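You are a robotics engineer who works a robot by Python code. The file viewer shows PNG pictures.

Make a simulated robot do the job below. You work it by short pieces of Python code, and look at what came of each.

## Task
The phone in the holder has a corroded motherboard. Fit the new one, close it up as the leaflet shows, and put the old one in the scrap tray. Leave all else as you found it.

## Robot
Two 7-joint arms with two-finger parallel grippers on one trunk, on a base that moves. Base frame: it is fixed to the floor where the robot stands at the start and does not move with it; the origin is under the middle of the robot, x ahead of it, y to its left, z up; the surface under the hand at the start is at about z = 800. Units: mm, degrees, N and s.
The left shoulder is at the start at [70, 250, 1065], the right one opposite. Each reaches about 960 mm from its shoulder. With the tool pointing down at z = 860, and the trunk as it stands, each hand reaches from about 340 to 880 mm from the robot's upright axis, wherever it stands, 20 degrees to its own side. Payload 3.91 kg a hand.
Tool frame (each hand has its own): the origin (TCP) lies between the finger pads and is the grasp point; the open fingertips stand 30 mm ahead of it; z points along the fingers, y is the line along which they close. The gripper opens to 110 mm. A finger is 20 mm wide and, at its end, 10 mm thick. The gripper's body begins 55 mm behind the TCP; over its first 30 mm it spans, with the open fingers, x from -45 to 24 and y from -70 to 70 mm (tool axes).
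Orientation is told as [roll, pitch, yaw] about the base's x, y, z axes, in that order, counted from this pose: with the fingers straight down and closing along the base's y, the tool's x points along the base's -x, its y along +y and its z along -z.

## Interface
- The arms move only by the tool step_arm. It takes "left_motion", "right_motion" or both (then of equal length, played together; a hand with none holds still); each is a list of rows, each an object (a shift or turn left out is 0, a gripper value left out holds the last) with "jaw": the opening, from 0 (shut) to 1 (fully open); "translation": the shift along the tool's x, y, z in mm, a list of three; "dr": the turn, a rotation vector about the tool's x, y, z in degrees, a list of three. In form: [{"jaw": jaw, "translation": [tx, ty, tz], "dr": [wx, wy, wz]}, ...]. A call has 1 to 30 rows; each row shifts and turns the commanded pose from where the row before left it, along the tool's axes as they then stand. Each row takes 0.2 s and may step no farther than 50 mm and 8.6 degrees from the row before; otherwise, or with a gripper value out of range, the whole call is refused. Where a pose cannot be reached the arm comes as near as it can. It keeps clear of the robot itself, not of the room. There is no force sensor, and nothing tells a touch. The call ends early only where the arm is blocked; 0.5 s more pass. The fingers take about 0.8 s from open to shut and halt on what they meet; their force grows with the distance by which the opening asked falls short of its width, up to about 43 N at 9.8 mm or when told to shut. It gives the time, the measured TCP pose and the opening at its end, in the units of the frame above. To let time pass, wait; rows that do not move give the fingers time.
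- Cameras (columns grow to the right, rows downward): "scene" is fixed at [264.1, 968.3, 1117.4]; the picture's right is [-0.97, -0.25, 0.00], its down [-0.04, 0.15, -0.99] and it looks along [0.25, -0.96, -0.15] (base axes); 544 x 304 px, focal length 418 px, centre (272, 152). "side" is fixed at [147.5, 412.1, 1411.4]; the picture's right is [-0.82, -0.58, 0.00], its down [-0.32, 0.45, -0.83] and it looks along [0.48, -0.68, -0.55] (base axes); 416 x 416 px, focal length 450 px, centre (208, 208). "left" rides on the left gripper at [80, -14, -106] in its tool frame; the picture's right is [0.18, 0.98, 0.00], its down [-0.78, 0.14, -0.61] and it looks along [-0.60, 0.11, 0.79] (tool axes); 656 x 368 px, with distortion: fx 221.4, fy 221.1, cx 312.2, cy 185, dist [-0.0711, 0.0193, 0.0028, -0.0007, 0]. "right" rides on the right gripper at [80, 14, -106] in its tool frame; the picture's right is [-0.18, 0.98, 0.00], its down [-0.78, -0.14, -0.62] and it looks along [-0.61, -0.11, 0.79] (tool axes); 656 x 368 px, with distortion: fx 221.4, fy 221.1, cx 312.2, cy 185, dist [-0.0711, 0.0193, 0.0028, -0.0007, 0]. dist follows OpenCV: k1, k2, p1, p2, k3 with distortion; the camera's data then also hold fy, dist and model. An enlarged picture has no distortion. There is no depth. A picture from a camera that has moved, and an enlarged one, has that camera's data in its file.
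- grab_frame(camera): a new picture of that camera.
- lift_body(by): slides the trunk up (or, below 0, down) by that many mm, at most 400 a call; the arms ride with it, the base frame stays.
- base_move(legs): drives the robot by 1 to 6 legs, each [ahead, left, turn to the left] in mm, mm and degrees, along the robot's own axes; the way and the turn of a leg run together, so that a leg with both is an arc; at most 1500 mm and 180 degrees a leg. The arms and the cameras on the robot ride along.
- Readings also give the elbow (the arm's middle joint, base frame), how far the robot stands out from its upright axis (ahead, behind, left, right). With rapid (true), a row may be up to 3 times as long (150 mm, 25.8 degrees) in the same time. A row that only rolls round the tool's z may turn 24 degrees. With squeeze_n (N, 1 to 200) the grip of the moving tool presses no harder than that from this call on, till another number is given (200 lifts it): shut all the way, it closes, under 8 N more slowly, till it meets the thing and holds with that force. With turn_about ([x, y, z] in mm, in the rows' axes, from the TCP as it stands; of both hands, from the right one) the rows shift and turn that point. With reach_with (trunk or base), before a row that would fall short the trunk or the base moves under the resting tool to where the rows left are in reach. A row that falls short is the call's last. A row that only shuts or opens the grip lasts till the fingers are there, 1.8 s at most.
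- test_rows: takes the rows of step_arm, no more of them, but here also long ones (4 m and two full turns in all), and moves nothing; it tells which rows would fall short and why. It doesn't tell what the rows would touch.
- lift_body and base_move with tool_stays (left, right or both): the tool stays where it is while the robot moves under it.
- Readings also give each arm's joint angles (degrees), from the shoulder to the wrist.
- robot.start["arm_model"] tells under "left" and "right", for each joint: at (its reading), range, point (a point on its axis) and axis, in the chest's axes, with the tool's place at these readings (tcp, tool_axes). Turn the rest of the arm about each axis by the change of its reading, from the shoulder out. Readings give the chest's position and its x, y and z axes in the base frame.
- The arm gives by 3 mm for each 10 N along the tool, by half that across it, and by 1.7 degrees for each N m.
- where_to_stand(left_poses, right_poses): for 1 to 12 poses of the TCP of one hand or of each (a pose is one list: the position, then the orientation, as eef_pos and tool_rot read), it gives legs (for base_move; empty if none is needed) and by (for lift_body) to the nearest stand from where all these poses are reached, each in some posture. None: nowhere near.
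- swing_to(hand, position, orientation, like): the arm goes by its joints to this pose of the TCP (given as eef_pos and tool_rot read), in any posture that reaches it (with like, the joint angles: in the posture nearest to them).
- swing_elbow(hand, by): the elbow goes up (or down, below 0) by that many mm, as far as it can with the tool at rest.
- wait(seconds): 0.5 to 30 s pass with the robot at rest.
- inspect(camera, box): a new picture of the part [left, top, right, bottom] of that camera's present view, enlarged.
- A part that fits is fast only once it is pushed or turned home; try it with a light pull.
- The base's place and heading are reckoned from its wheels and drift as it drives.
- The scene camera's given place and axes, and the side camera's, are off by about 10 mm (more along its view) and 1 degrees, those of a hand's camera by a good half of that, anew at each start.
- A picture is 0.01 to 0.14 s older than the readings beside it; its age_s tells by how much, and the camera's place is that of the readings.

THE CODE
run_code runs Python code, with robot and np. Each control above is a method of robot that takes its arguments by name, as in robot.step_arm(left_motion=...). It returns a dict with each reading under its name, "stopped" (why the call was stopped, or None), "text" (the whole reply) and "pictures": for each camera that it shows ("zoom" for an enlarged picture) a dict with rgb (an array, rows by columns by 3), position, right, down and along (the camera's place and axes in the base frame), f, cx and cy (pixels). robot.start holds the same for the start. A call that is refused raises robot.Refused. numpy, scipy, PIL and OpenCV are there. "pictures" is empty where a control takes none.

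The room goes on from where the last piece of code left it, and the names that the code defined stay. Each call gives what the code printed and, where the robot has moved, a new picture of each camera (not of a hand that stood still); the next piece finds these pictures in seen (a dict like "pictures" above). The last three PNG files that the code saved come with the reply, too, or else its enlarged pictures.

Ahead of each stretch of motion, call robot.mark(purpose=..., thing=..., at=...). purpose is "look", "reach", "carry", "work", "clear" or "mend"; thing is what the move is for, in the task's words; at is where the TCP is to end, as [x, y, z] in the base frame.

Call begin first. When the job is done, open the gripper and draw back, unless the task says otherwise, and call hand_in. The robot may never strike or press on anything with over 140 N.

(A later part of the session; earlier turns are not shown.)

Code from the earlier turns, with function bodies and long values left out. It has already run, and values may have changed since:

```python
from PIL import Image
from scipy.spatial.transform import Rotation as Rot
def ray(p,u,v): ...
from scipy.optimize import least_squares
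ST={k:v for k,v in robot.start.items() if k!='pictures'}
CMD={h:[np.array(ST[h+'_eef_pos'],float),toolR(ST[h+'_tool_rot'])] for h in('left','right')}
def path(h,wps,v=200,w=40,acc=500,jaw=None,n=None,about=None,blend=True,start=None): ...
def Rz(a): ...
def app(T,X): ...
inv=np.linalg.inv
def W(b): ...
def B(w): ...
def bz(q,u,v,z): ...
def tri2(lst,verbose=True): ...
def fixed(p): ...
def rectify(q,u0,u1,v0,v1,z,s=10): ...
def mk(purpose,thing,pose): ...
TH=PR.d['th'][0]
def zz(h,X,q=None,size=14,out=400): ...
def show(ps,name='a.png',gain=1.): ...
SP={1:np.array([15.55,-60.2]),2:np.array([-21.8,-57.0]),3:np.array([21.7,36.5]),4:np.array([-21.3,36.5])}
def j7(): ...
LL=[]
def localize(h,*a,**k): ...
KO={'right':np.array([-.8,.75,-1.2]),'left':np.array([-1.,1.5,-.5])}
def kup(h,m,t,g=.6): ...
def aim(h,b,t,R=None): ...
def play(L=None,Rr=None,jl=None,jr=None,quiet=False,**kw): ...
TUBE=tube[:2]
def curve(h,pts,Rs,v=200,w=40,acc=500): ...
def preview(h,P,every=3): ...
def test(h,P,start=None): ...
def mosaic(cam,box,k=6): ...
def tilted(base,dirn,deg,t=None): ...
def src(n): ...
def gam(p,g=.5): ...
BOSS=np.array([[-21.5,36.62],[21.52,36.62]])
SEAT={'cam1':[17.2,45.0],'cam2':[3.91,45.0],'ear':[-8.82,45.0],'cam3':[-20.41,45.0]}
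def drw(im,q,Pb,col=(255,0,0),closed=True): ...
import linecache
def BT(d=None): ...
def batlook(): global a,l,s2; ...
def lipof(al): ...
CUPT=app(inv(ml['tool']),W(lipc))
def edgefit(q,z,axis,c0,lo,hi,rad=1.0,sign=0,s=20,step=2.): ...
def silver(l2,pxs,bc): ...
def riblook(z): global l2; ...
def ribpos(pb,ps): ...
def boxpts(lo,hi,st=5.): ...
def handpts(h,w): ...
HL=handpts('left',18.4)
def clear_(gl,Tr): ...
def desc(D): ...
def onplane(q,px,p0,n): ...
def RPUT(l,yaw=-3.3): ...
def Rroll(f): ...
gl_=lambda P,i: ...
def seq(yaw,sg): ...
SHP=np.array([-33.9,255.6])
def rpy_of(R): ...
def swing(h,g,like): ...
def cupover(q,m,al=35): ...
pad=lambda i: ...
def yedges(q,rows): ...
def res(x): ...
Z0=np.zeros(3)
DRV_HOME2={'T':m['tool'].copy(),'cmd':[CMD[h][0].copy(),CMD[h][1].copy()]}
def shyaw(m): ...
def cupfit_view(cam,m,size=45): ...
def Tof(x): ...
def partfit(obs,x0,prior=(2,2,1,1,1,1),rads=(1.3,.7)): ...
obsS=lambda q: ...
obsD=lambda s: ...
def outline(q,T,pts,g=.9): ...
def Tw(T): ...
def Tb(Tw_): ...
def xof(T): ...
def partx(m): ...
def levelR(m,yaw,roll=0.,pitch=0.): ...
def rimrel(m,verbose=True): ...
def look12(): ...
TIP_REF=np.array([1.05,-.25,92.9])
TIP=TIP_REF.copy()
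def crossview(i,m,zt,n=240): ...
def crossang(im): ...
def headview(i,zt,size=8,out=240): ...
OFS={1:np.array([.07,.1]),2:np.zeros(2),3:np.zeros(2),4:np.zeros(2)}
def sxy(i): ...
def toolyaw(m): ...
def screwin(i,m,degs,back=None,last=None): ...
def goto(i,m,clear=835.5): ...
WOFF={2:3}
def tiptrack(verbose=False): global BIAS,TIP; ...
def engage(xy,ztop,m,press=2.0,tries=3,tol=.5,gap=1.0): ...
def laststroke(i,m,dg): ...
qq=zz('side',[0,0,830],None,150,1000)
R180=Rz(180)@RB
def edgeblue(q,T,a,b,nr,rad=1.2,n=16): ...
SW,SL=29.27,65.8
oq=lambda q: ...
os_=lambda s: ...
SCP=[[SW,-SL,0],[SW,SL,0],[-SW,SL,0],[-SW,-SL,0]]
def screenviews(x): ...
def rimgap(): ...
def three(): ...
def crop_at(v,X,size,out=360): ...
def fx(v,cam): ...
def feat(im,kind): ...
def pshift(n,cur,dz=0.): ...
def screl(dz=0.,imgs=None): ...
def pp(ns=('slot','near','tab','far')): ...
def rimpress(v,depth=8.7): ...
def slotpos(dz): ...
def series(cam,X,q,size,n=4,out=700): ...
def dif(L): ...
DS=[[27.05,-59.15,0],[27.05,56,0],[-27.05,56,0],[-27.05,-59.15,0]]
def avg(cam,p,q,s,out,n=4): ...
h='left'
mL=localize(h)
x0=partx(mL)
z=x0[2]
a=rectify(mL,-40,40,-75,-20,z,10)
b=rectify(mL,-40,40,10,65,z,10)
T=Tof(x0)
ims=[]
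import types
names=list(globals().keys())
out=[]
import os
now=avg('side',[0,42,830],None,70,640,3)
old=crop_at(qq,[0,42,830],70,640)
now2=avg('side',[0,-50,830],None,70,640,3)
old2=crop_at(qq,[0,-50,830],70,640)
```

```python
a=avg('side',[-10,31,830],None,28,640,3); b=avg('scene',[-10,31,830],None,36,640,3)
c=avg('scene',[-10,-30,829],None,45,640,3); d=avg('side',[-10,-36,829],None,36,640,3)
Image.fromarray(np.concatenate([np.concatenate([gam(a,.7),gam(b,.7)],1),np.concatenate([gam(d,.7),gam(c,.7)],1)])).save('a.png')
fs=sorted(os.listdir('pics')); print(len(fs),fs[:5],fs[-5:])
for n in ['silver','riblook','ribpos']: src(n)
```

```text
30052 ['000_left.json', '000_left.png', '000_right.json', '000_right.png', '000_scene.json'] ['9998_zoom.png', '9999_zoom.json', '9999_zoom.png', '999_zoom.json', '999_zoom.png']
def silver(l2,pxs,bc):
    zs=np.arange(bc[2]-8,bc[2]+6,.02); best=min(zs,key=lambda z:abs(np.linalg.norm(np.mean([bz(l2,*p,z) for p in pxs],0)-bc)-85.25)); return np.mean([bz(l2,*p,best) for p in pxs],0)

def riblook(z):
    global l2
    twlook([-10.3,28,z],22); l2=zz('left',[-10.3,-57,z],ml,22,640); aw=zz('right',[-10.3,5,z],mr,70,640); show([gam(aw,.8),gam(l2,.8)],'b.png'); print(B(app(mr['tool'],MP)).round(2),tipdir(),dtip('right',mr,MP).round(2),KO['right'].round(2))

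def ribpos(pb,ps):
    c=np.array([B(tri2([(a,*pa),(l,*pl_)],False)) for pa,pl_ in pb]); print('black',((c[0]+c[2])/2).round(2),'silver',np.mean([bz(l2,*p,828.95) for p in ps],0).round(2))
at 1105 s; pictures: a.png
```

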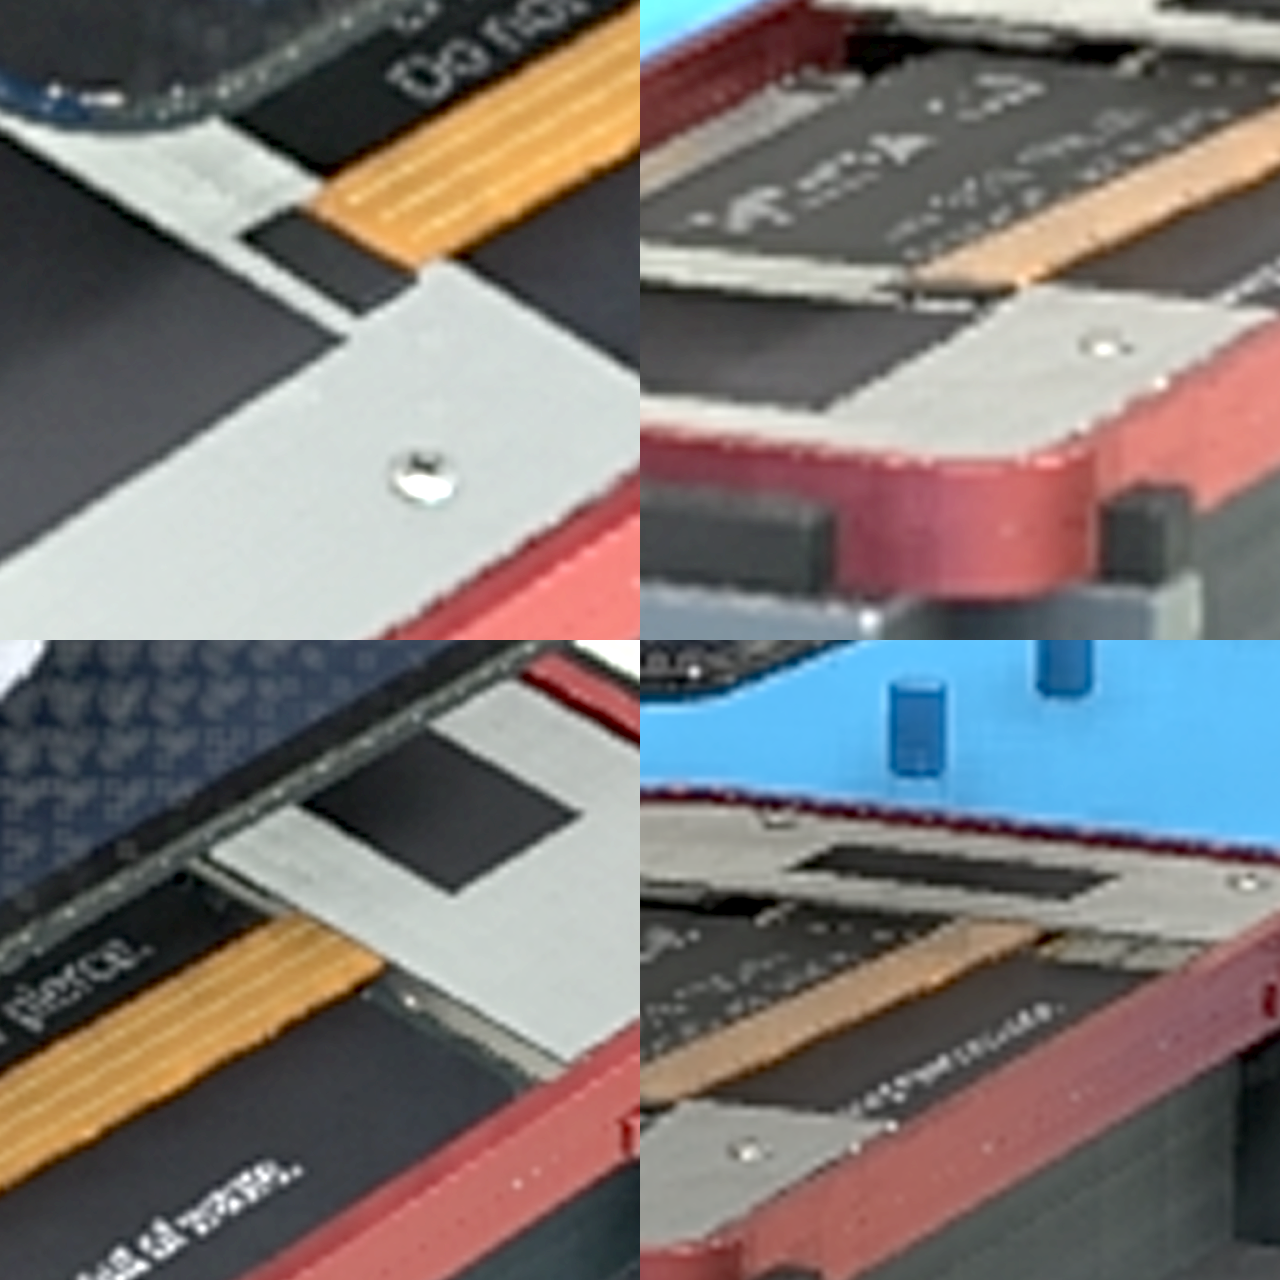

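```python
for z in (829,830.7,831.5):
    print(z,[bz(a,*p,z).round(2).tolist() for p in [(240,237),(305,207),(422,277),(362,316)]])
print('scene',[bz(b,*p,830.7).round(2).tolist() for p in [(886-640,291),(925-640,283),(1025-640,288),(995-640,300)]])
print('tri',B(tri2([(a,362,316),(b,995-640,300)],False)),B(tri2([(a,422,277),(b,1025-640,288)],False)))
print('shield corner label',B(tri2([(a,345,340),(b,975-640,316)],False)))
# old: ribbon near edge
oo=crop_at(qq,[-10,20,829],40,640); nn=avg('side',[-10,20,829],None,40,640,3)
o2=crop_at(qq,[-10,-15,829],40,640); n2=avg('side',[-10,-15,829],None,40,640,3)
Image.fromarray(np.concatenate([np.concatenate([gam(oo,.7),gam(nn,.7)],1),np.concatenate([gam(o2,.7),gam(n2,.7)],1)])).save('a.png')
print(SP, SEAT, BOSS, SHP, OFS, WOFF)
```

```text
829 [[-2.89, 28.36, 829.01], [-3.42, 24.71, 829.01], [-10.25, 24.58, 829.01], [-10.28, 28.52, 829.01]]
830.7 [[-4.27, 29.98, 830.72], [-4.8, 26.34, 830.71], [-11.61, 26.21, 830.71], [-11.64, 30.14, 830.72]]
831.5 [[-4.92, 30.74, 831.52], [-5.45, 27.11, 831.51], [-12.25, 26.98, 831.51], [-12.28, 30.9, 831.52]]
scene [[-4.75, 29.23, 830.72], [-5.98, 26.46, 830.71], [-11.48, 25.02, 830.71], [-11.06, 28.44, 830.71]]
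tri [-12.01637232  30.65092364 831.26875916] [-12.07954073  26.67793984 831.17797719]
shield corner label [-11.43673614  31.4091082  830.28101333]
{1: array([ 15.55, -60.2 ]), 2: array([-21.88965595, -56.98170728]), 3: array([21.4641609 , 36.39690466]), 4: array([-21.47076146,  36.55796256])} {'cam1': [17.2, 45.0], 'cam2': [3.91, 45.0], 'ear': [-8.82, 45.0], 'cam3': [-20.41, 45.0]} [[-21.5   36.62]
 [ 21.52  36.62]] [-33.9 255.6] {1: array([0.07, 0.1 ]), 2: array([0.  , 0.05]), 3: array([0. , 0.2]), 4: array([0.  , 0.15])} {2: 3, 4: 10, 3: 3}
at 1105 s; pictures: a.png
```

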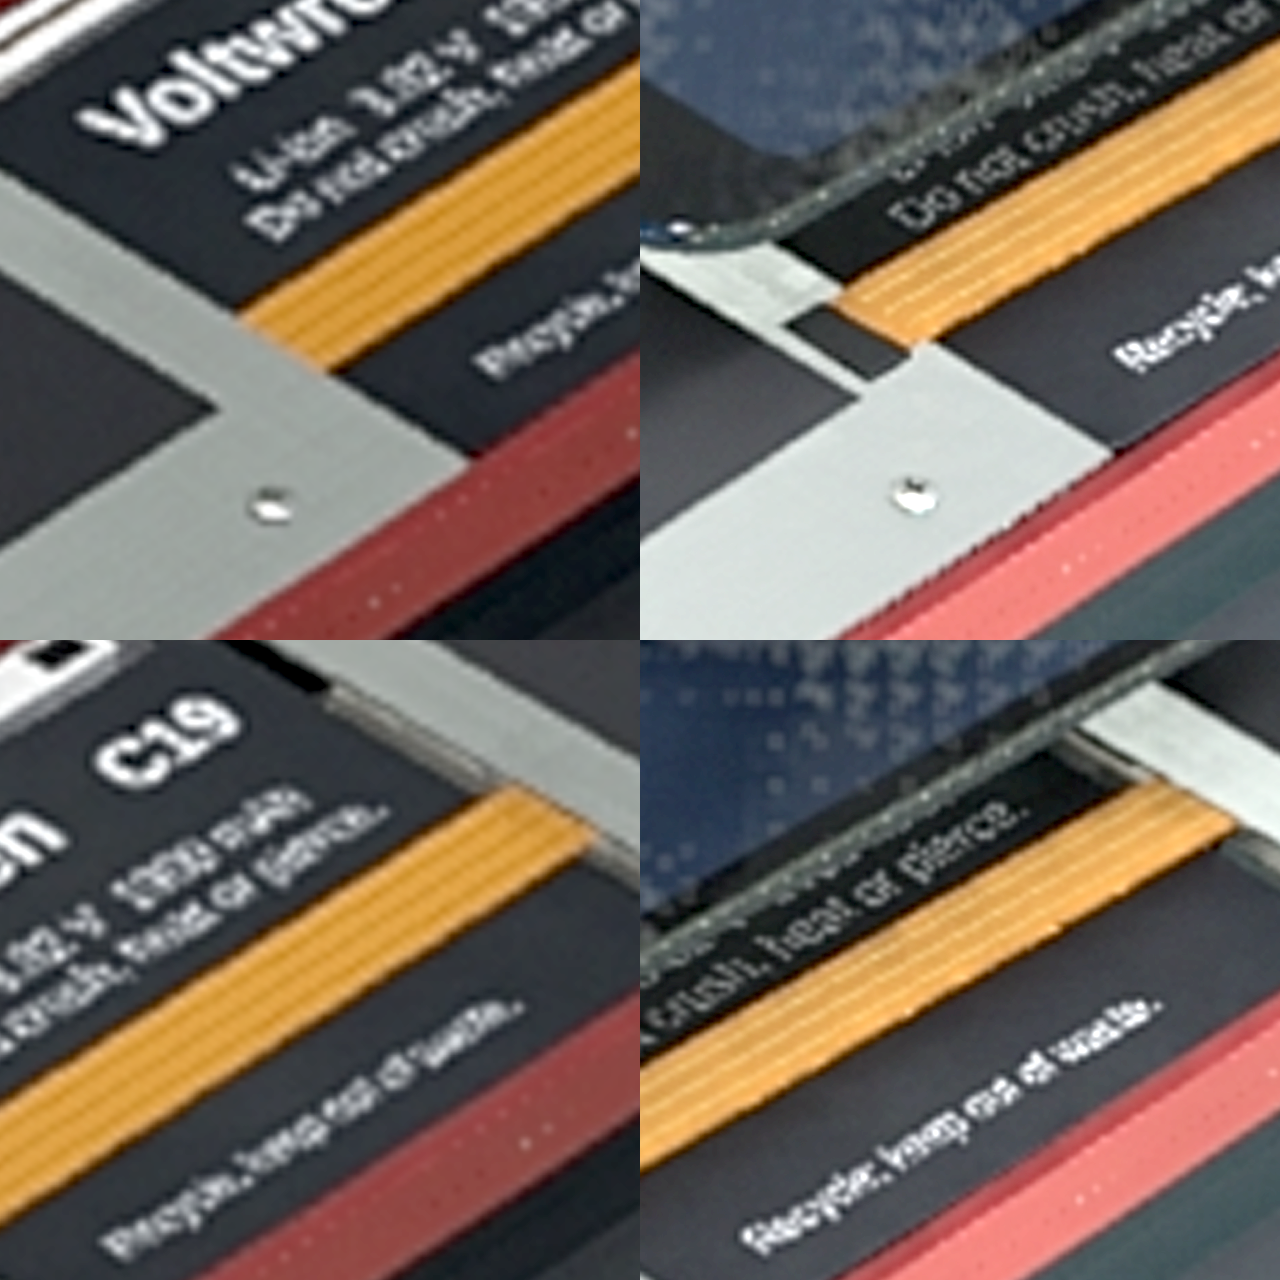

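```python
ks=[k for k in linecache.cache if str(k).startswith('code')]; print(len(ks),ks[:3],ks[-3:])
import re
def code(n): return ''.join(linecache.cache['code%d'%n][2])
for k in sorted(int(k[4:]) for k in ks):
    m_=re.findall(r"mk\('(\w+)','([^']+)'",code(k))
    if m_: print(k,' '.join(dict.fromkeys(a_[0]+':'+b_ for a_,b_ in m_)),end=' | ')
```

```text
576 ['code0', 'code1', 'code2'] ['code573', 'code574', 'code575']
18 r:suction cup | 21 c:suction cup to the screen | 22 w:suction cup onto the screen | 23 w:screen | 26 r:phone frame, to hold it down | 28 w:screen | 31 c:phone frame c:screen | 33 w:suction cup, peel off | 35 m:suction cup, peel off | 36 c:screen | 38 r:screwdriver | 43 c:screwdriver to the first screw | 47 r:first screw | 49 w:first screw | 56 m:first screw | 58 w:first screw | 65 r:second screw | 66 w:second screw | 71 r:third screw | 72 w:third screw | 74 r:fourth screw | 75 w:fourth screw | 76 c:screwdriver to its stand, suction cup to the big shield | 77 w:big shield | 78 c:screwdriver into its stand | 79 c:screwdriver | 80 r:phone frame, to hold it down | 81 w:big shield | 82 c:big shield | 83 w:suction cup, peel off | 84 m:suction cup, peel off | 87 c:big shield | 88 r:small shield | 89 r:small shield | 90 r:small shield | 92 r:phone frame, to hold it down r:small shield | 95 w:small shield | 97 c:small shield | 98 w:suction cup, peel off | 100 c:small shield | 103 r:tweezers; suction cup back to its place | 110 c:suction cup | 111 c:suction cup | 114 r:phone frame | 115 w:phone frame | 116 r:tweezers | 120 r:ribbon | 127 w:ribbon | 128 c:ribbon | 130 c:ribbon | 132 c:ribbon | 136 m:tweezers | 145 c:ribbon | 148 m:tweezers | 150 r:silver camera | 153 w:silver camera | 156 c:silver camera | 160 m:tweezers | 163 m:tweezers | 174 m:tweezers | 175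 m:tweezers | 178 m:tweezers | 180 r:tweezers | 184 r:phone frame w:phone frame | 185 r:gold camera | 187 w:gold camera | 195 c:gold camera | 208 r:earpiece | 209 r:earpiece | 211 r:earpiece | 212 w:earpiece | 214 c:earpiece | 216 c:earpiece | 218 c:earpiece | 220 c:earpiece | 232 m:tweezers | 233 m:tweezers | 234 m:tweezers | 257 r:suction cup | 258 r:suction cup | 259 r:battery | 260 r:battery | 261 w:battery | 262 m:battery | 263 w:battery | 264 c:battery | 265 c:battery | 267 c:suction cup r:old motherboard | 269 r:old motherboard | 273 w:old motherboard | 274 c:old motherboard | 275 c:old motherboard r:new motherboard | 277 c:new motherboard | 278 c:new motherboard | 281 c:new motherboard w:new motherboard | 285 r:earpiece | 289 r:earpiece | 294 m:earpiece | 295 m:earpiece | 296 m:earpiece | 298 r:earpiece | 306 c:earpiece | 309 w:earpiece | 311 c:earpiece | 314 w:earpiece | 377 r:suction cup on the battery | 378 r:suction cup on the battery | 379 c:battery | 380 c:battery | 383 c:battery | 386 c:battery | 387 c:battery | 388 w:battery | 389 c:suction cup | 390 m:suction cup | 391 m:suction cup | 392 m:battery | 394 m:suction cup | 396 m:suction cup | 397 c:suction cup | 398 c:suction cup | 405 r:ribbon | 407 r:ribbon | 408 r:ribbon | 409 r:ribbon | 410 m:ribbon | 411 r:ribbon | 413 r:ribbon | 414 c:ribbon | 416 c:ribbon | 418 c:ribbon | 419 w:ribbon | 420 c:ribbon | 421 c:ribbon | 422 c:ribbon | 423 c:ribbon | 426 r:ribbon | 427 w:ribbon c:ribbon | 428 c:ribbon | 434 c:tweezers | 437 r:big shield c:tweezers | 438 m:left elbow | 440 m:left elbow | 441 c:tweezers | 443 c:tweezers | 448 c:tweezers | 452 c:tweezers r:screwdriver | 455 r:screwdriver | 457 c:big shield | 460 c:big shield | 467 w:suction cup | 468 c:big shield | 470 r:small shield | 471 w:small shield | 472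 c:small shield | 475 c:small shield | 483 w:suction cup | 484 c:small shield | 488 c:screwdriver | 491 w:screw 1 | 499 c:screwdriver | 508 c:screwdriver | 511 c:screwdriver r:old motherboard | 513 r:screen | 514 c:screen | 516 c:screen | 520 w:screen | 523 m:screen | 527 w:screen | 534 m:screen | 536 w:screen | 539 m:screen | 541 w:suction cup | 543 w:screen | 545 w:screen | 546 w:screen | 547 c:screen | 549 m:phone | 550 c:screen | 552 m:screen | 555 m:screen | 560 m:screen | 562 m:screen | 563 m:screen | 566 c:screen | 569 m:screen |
at 1105 s; pictures: none, as the robot has not moved
```

```python
h='left'; x0=partx(mL)+[0,0,0,1.2,0,-.9]
obs=[(mL,[27.05,-53,0],[27.05,-45,0],[1,0,0],.1),(mL,[-27.05,-53,0],[-27.05,-25,0],[1,0,0],.1),(mL,[-27.05,38,0],[-27.05,45,0],[1,0,0],.15),
     (mL,[SW,35,0],[SW,44,0],[1,0,0],.15),(mL,[SW,-55,0],[SW,-48,0],[1,0,0],.15),(mL,[-SW,-45,0],[-SW,-25,0],[1,0,0],.15),
     (mL,[-20,-59.15,0],[20,-59.15,0],[0,1,0],.1),(mL,[-18,-SL,0],[18,-SL,0],[0,1,0],.15)]
x=partfit(obs,x0,prior=(1,1,.3,1,.5,1),rads=(1.0,.6))
T=Tof(x); ims=[]
for q in (zz('scene',[0,30,x[2]],None,110,640),zz('side',[0,0,x[2]],None,150,640)):
    im=outline(q,T,DS); drw(im,q,np.array(SCP)@T[:3,:3].T+T[:3,3],(0,255,0)); ims.append(im)
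Image.fromarray(np.concatenate(ims,1)).save('b.png')
ks_=[k for k in range(453,456)]
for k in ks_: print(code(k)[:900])
print(DRV_HOME2['cmd'], B(DRV_HOME2['T'][:3,3]), TUBE, TIP, TIP_REF)
for l in [l for l in LL if l[0]=='right' and l[1]>900][:12]: print(round(l[1],1),B(app(l[4],TIP)).round(2),B(l[4][:3,3]).round(2))
a=zz('side',[55,-364.4,870],None,130,600); b=zz('scene',[55,-364.4,870],None,130,600); Image.fromarray(np.concatenate([a['rgb'],b['rgb']],1)).save('a.png')
```

```text
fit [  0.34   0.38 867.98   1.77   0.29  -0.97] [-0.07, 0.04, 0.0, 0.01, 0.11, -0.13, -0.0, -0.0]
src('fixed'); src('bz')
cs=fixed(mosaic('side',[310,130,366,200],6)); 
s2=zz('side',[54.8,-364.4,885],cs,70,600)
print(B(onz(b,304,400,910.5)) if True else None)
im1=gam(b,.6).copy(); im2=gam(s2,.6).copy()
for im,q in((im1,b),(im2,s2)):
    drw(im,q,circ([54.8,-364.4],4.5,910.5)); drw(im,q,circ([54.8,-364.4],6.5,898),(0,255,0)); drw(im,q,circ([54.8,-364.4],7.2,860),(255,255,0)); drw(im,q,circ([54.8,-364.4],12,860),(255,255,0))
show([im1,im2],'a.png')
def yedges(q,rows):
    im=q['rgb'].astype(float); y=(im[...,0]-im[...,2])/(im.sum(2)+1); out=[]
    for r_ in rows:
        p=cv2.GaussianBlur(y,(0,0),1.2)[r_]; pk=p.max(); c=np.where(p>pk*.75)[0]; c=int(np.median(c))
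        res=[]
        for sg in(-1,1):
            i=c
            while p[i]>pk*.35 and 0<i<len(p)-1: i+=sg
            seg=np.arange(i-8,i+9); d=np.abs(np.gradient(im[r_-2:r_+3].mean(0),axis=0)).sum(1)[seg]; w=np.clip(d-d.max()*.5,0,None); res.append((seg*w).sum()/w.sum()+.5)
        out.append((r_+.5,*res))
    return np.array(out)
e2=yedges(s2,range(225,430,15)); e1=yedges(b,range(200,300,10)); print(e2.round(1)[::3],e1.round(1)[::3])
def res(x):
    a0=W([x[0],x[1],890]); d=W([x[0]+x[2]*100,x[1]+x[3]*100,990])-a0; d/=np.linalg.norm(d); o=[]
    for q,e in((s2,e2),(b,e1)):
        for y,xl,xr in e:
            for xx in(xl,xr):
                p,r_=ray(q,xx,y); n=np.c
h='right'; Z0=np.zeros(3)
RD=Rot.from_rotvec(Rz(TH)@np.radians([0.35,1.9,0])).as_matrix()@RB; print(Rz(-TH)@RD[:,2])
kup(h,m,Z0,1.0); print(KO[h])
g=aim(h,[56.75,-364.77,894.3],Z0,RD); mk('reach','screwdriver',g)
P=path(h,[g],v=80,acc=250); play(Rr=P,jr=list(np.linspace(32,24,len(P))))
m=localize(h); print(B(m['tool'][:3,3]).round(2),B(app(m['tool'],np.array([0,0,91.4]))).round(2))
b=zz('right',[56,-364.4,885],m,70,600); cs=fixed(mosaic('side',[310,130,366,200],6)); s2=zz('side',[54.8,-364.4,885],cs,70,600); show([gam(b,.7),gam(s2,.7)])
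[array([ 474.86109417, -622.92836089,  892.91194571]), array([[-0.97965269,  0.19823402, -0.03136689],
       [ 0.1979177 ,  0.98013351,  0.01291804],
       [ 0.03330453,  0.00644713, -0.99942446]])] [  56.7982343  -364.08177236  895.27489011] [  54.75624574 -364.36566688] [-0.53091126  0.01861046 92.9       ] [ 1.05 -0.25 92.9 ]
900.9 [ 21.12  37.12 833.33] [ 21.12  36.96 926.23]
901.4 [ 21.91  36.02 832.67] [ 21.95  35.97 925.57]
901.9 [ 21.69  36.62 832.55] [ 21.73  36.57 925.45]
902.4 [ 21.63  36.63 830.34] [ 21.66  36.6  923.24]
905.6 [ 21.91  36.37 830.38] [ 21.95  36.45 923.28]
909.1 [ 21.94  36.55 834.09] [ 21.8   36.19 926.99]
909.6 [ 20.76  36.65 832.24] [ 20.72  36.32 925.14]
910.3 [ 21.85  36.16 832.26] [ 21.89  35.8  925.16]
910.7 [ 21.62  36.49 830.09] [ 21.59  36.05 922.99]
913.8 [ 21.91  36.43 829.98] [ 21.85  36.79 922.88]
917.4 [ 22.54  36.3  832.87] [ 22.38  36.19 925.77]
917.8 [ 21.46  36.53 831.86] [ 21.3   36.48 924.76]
at 1105 s; pictures: b.png, a.png
```

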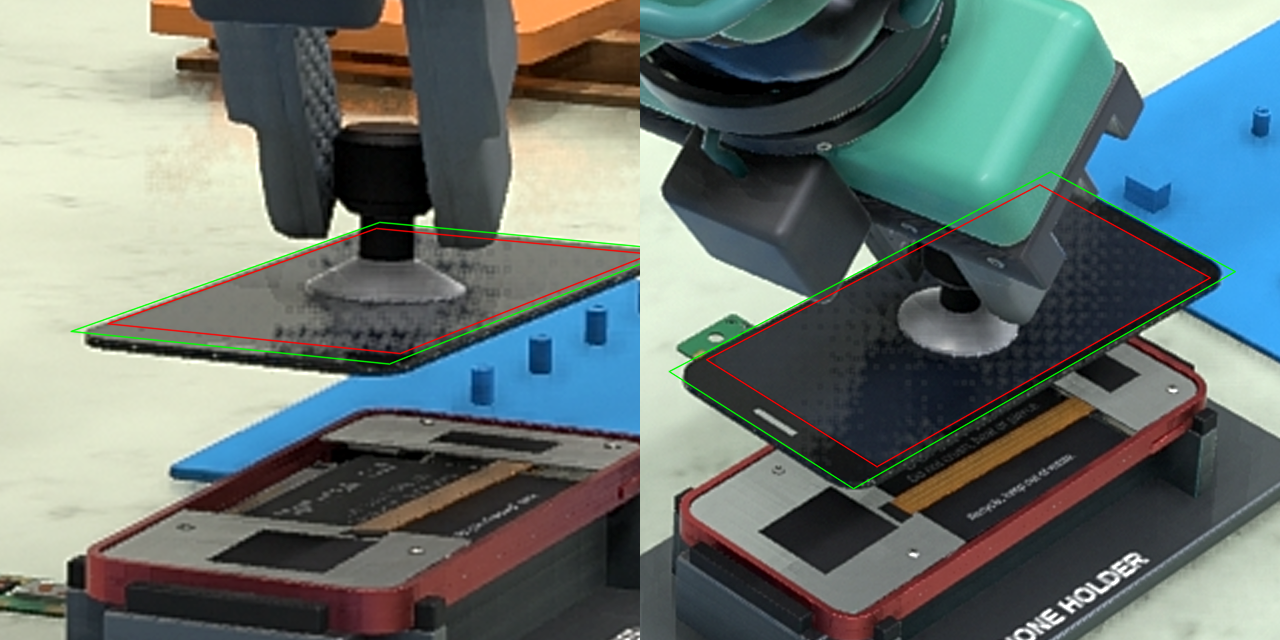

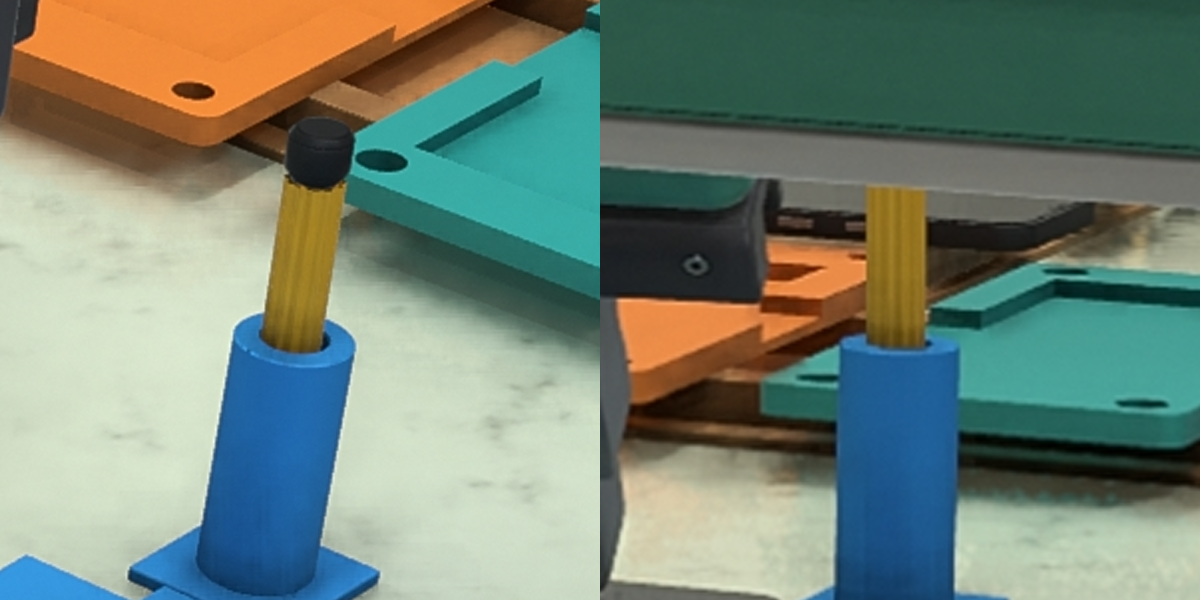

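```python
qc=zz('scene',[20,290,805],None,260,1100); qs=zz('side',[20,270,805],None,260,900)
Image.fromarray(np.concatenate([rectify(qc,-70,100,190,400,809.3,4),rectify(qs,-70,100,190,400,809.3,4)],1)).save('a.png')
Image.fromarray(qc['rgb'][300:800]).save('b.png')
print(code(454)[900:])
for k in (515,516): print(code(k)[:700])
```

```text
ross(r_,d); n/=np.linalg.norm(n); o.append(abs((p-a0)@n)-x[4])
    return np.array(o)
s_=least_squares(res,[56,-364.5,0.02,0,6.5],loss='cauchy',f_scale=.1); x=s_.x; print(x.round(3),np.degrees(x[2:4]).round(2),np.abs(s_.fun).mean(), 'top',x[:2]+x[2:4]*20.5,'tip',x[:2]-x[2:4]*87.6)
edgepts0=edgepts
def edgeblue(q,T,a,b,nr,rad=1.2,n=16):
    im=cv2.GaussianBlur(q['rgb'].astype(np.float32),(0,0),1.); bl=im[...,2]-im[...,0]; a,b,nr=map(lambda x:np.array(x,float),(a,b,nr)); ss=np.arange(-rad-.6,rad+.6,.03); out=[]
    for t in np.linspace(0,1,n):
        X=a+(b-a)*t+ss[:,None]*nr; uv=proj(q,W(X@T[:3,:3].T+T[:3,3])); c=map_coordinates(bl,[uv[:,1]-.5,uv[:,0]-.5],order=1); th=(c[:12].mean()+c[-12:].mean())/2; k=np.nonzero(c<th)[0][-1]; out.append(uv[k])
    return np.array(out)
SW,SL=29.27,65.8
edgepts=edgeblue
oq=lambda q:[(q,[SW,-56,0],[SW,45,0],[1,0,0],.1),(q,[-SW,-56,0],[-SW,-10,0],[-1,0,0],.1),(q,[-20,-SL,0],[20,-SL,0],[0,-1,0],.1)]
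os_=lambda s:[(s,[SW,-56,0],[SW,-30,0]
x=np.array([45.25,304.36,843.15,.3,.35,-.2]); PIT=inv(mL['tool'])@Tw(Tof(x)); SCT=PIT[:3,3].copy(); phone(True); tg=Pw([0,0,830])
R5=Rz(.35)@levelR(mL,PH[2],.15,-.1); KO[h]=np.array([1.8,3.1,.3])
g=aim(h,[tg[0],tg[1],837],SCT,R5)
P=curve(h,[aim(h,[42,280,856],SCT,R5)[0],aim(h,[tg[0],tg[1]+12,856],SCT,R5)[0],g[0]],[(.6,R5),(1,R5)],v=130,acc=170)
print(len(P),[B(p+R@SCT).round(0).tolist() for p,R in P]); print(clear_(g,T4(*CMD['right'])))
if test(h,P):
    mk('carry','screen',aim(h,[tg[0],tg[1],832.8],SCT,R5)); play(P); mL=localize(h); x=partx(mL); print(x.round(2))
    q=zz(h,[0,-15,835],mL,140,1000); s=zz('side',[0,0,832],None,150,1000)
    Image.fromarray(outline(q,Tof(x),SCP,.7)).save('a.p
at 1105 s; pictures: a.png, b.png
```

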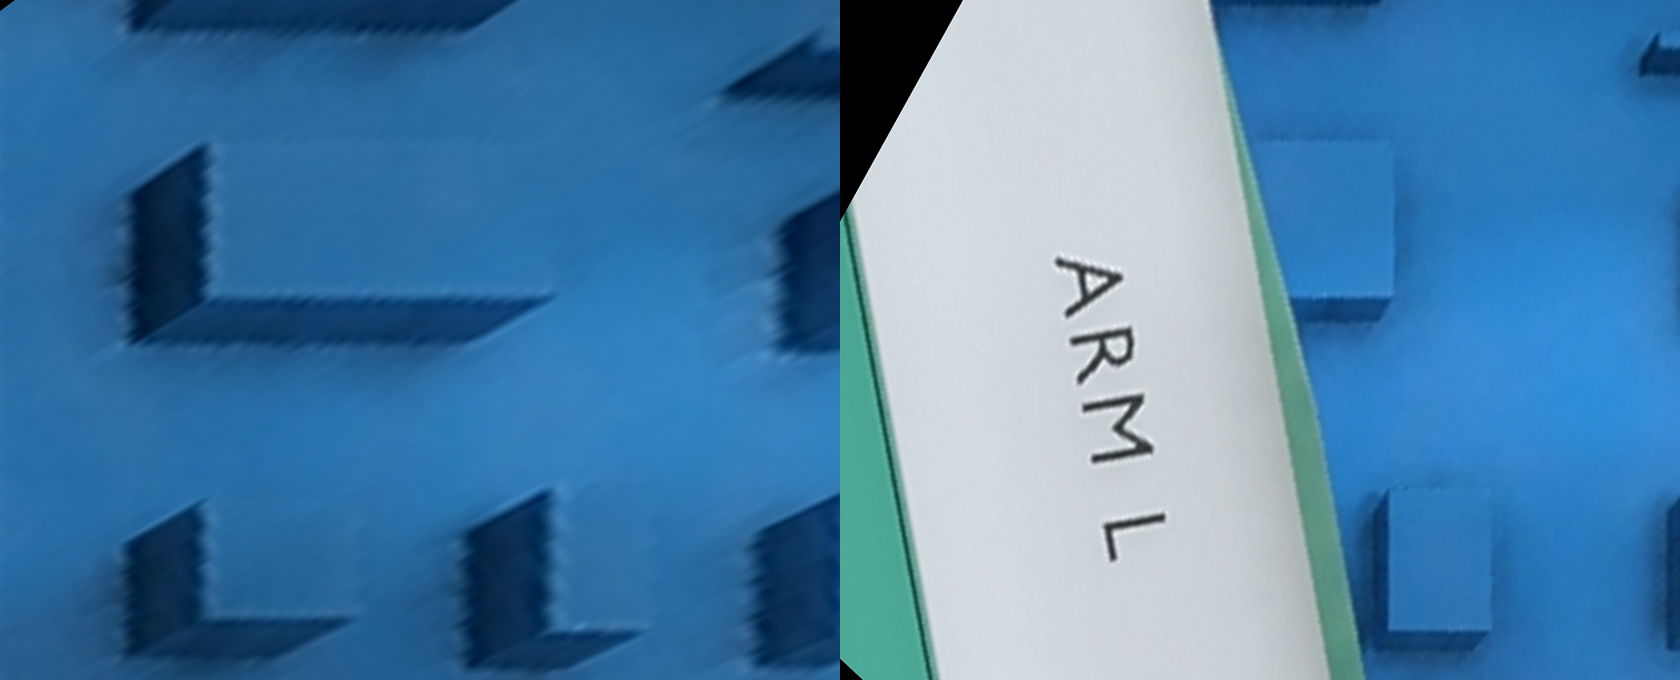

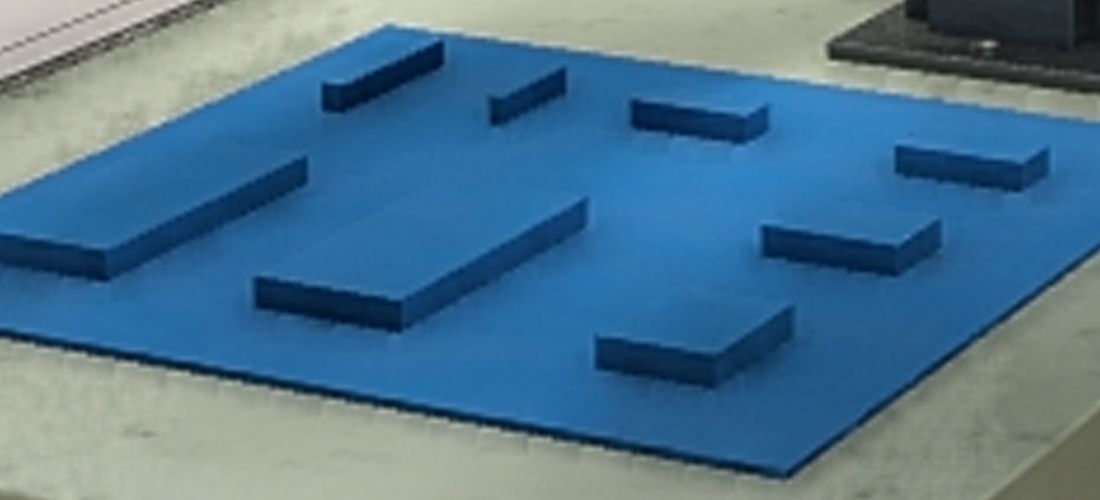

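```python
h='left'
x=np.array([.34,.3,867.8,1.3,0,-.97]); PIT=inv(mL['tool'])@Tw(Tof(x)); SCT=PIT[:3,3].copy()
R5=levelR(mL,0.,0.,0.); KO[h]=np.array([.4,3.1,.7])
g=aim(h,[46.3,304.8,816],SCT,R5)
PL=curve(h,[aim(h,[44,285,862],SCT,R5)[0],g[0]],[(.6,R5),(1,R5)],v=150,acc=200)
KO['right']=np.array([0.,1.3,1.3]); gR=aim('right',[55.5,-364.4,955],Z0,R180)
PR_=curve('right',[aim('right',[64,-230,962],Z0,R180)[0],gR[0]],[(1,R180)],v=150,acc=250)
print([B(p+R@SCT).round(0).tolist() for p,R in PL]); print([B(p).round(0).tolist() for p,R in PR_])
if test('left',PL) and test('right',PR_):
    mk('mend','screen to its rest; screwdriver',g); play(PL,PR_,jr=list(np.linspace(18,30,len(PR_))))
    mL=localize('left'); print(partx(mL).round(2)); m=localize('right')
    b=zz('right',[54.8,-364.4,890],m,70,600); cs=fixed(mosaic('side',[310,130,366,200],6)); s2=zz('side',[54.8,-364.4,885],cs,70,600)
    show([gam(b,.7),gam(s2,.7)],'a.png'); Image.fromarray(zz('scene',[46,304,812],None,140,800)['rgb'][200:600]).save('b.png')
```

```text
[[-1.0, 1.0, 868.0], [1.0, 12.0, 867.0], [4.0, 32.0, 867.0], [8.0, 59.0, 866.0], [13.0, 88.0, 866.0], [18.0, 117.0, 865.0], [22.0, 146.0, 864.0], [27.0, 176.0, 864.0], [32.0, 205.0, 863.0], [36.0, 234.0, 862.0], [41.0, 264.0, 861.0], [44.0, 286.0, 847.0], [45.0, 295.0, 830.0], [46.0, 300.0, 819.0], [46.0, 302.0, 815.0]]
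[[68.0, -181.0, 925.0], [67.0, -192.0, 933.0], [65.0, -211.0, 946.0], [64.0, -238.0, 956.0], [62.0, -267.0, 959.0], [60.0, -295.0, 957.0], [58.0, -324.0, 956.0], [57.0, -347.0, 955.0], [56.0, -361.0, 954.0], [56.0, -366.0, 954.0]]
every row is in reach
every row is in reach
left t 1108.3 pos [597.9  47.3 856. ] rot [0.0, 37.7, 89.4] w 18.3 err [ 1.3 -0.9  1.3] [ 0.14 -0.04 -0.12] q [84.3, 49.5, -89.4, 105.3, -74.8, 54.3, -33.7]
right t 1108.3 pos [ 470.5 -624.3  958.7] rot [0.2, 0.2, 168.5] w 30.0 err [-3.7 -1.3  4.8] [-0.25 -0.11 -0.08] q [-41.5, 110.7, 41.2, 90.2, -75.1, 87.3, 17.2]
left loc n 14 0 3 med 0.06 None 0.11 sd 0.05 B [ 44.26 319.89 856.32] -cmd [1.82 3.39 1.44] [0.26 0.13 0.06]
[ 47.65 305.28 816.68   0.04   0.16  -0.37]
right loc n 23 0 76 med 0.08 None 0.11 sd 0.08 B [  56.41 -364.14  958.21] -cmd [0.91 1.52 4.47] [-0.38 -0.3   0.29]
at 1108 s; pictures: scene, right, left, side, a.png, b.png
```

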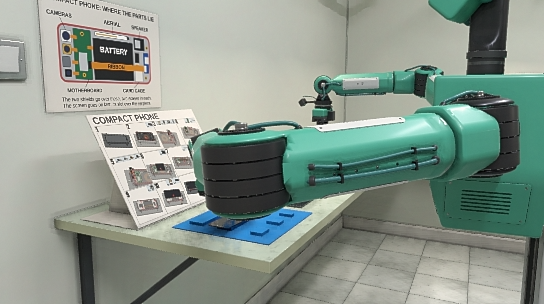

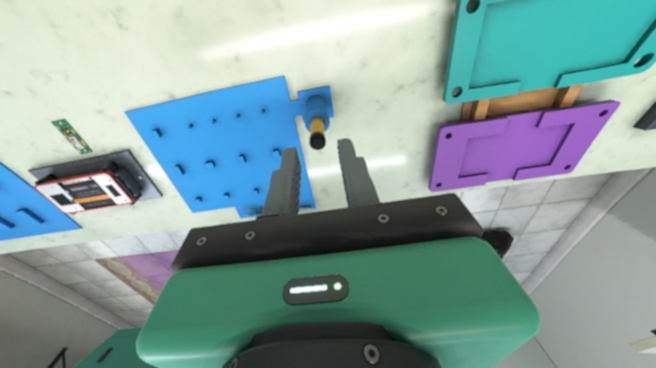

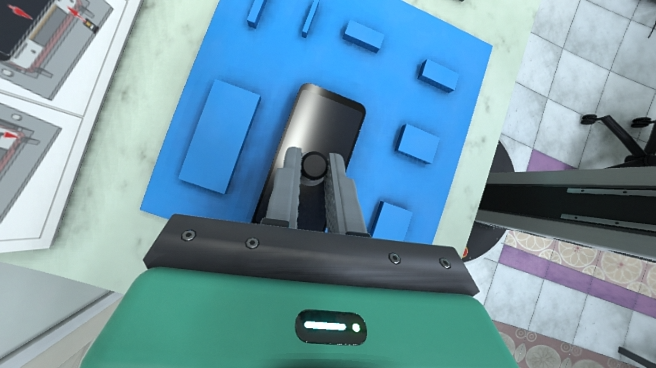

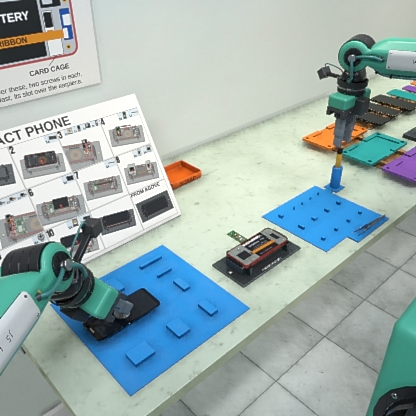

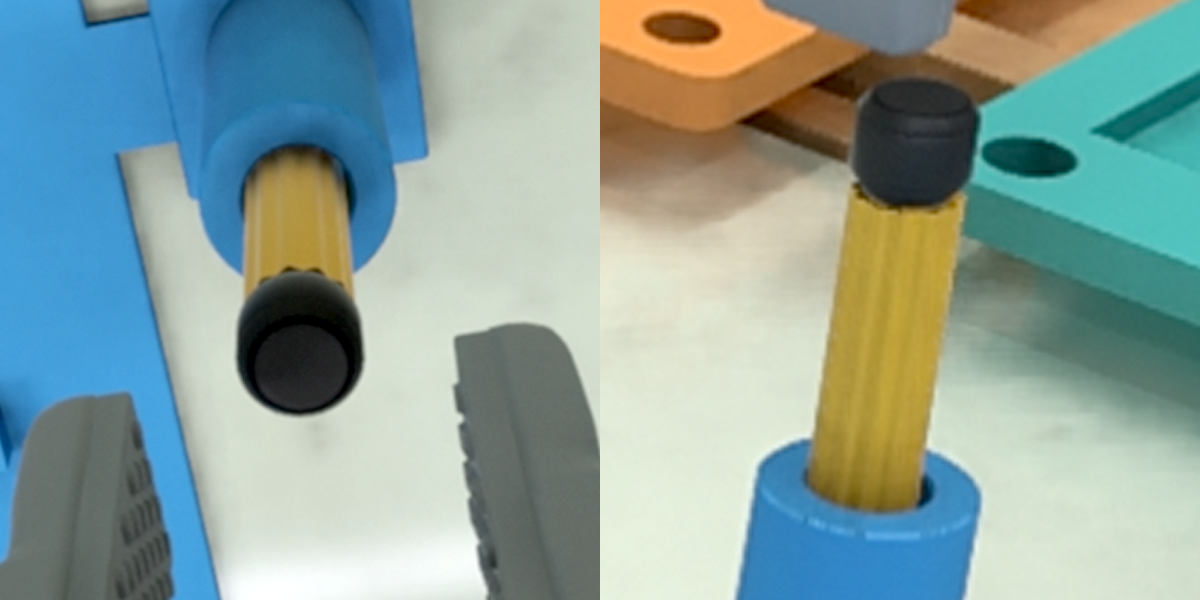

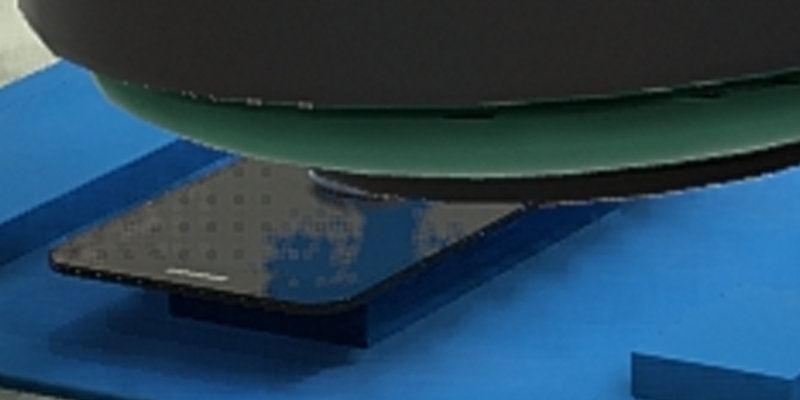

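```python
e2=yedges(s2,range(225,430,15)); e1=yedges(b,range(175,265,10))
def resd(x):
    a0=W([x[0],x[1],890]); d=W([x[0]+x[2]*100,x[1]+x[3]*100,990])-a0; d/=np.linalg.norm(d); o=[]
    for q,e in((s2,e2),(b,e1)):
        for y,xl,xr in e:
            for xx in(xl,xr):
                p,r_=ray(q,xx,y); n=np.cross(r_,d); n/=np.linalg.norm(n); o.append(abs((p-a0)@n)-x[4])
    return np.array(o)
s_=least_squares(resd,[55,-364.5,0.0,0,6.5],loss='cauchy',f_scale=.1); xd=s_.x; print(xd.round(3),np.degrees(xd[2:4]).round(2),np.abs(s_.fun).mean(),'top',xd[:2]+xd[2:4]*20.5,'tip',xd[:2]-xd[2:4]*87.6)
print('cap',B(tri2([(b,301,367),(s2,919-600,98)])),bz(b,301,367,910.5))
h='left'; kup(h,mL,SCT,.9)
dirn=(Rz(-TH)@CMD[h][1][:,1])[:2]; dirn/=np.linalg.norm(dirn); print(dirn)
base=aim(h,[46.5,304.8,811.5-5.5],SCT); g,ab=tilted(base,dirn,22)
P=path(h,[base],v=20)+path(h,[g],w=22,about=ab,start=base); preview(h,P,2); print(ST['left_elbow'],B(np.array(ST['left_elbow'])))
print('low',min(B(p)[2] for p in (np.vstack([HL['body'],HL['fing']])@g[1].T+g[0])))
```

```text
[  56.204 -364.667    0.021   -0.005    6.463] [ 1.19 -0.3 ] 0.10731484071505727 top [  56.63115603 -364.77537606] tip [  54.37958024 -364.20614987]
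B [  56.61 -364.19  910.39] miss [0.08, 0.08]
cap [  56.61193194 -364.188183    910.3875741 ] [  56.49968904 -364.230061    910.3094358 ]
[-0.98178211 -0.19001021]
every row is in reach
[ 84.  49. -90. 105. -75.  54. -33.] 0.0 [ 42. 316. 851.] [[-220.0, 712.0, 1024.0], [20.0, 431.0, 1002.0]]
[ 83.  49. -90. 105. -76.  53. -34.] 0.0 [ 41. 316. 844.] [[-220.0, 712.0, 1021.0], [19.0, 430.0, 994.0]]
[ 84.  50. -91. 108. -81.  50. -32.] 0.0 [ 38. 315. 845.] [[-226.0, 716.0, 1023.0], [5.0, 428.0, 995.0]]
[ 84.  52. -92. 113. -92.  46. -27.] 0.0 [ 32. 314. 846.] [[-236.0, 724.0, 1025.0], [-24.0, 422.0, 993.0]]
[  83.   54.  -92.  118. -104.   43.  -22.] 0.0 [ 26. 313. 847.] [[-244.0, 730.0, 1022.0], [-48.0, 417.0, 987.0]]
[415.2, 487.3, 1028.0] [-222.38506356  710.89672084 1028.36533228]
low 811.3488963540125
at 1108 s; pictures: scene, side
```

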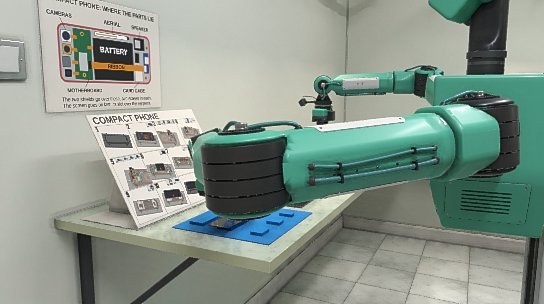

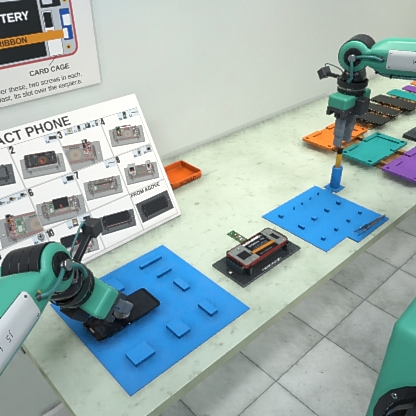

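```python
RD=Rot.from_rotvec(Rz(TH)@np.radians([0.3,1.45,0])).as_matrix()@R180
kup('right',m,Z0,.8); gR=aim('right',[56.25,-364.3,895.2],Z0,RD)
PR_=path('right',[gR],v=70,acc=200)
mk('mend','screen off the cup; screwdriver',g)
play(P,PR_,jr=list(np.linspace(30,22,len(PR_))))
mL=localize('left'); print(B(app(mL['tool'],CUPT)).round(2),B(app(mL['tool'],ab)).round(2))
m=localize('right'); print(B(m['tool'][:3,3]).round(2),B(app(m['tool'],np.array([0,0,92.9]))).round(2))
show([gam(zz('side',[46,304,815],None,150,600),.7),gam(zz('right',[56,-364.4,885],m,70,600),.7)],'a.png')
```

```text
left t 1110.6 pos [581.8  48.4 855.4] rot [-27.9, 35.2, 73.2] w 18.3 err [2.5 0.4 9. ] [-0.7  -0.49  0.35] q [83.2, 54.5, -91.7, 118.8, -105.8, 42.4, -21.0]
right t 1110.6 pos [ 470.4 -623.3  895. ] rot [0.0, -1.5, 168.5] w 21.9 err [-3.7 -0.2  3.5] [-0.31  0.11 -0.07] q [-47.0, 111.3, 38.2, 90.4, -75.2, 80.6, 17.0]
left loc n 11 0 0 med 0.05 None 0 sd 0.07 B [ 25.94 317.98 855.26] -cmd [0.43 5.03 8.66] [-0.59 -0.55  0.71]
[ 44.37 305.22 817.95] [ 31.72 302.54 812.61]
right loc n 19 0 53 med 0.07 None 0.08 sd 0.06 B [  55.8  -364.04  894.99] -cmd [0.32 1.73 3.65] [-0.47 -0.11  0.25]
[  55.8  -364.04  894.99] [  53.63 -364.23  802.12]
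at 1111 s; pictures: scene, right, left, side, a.png
```

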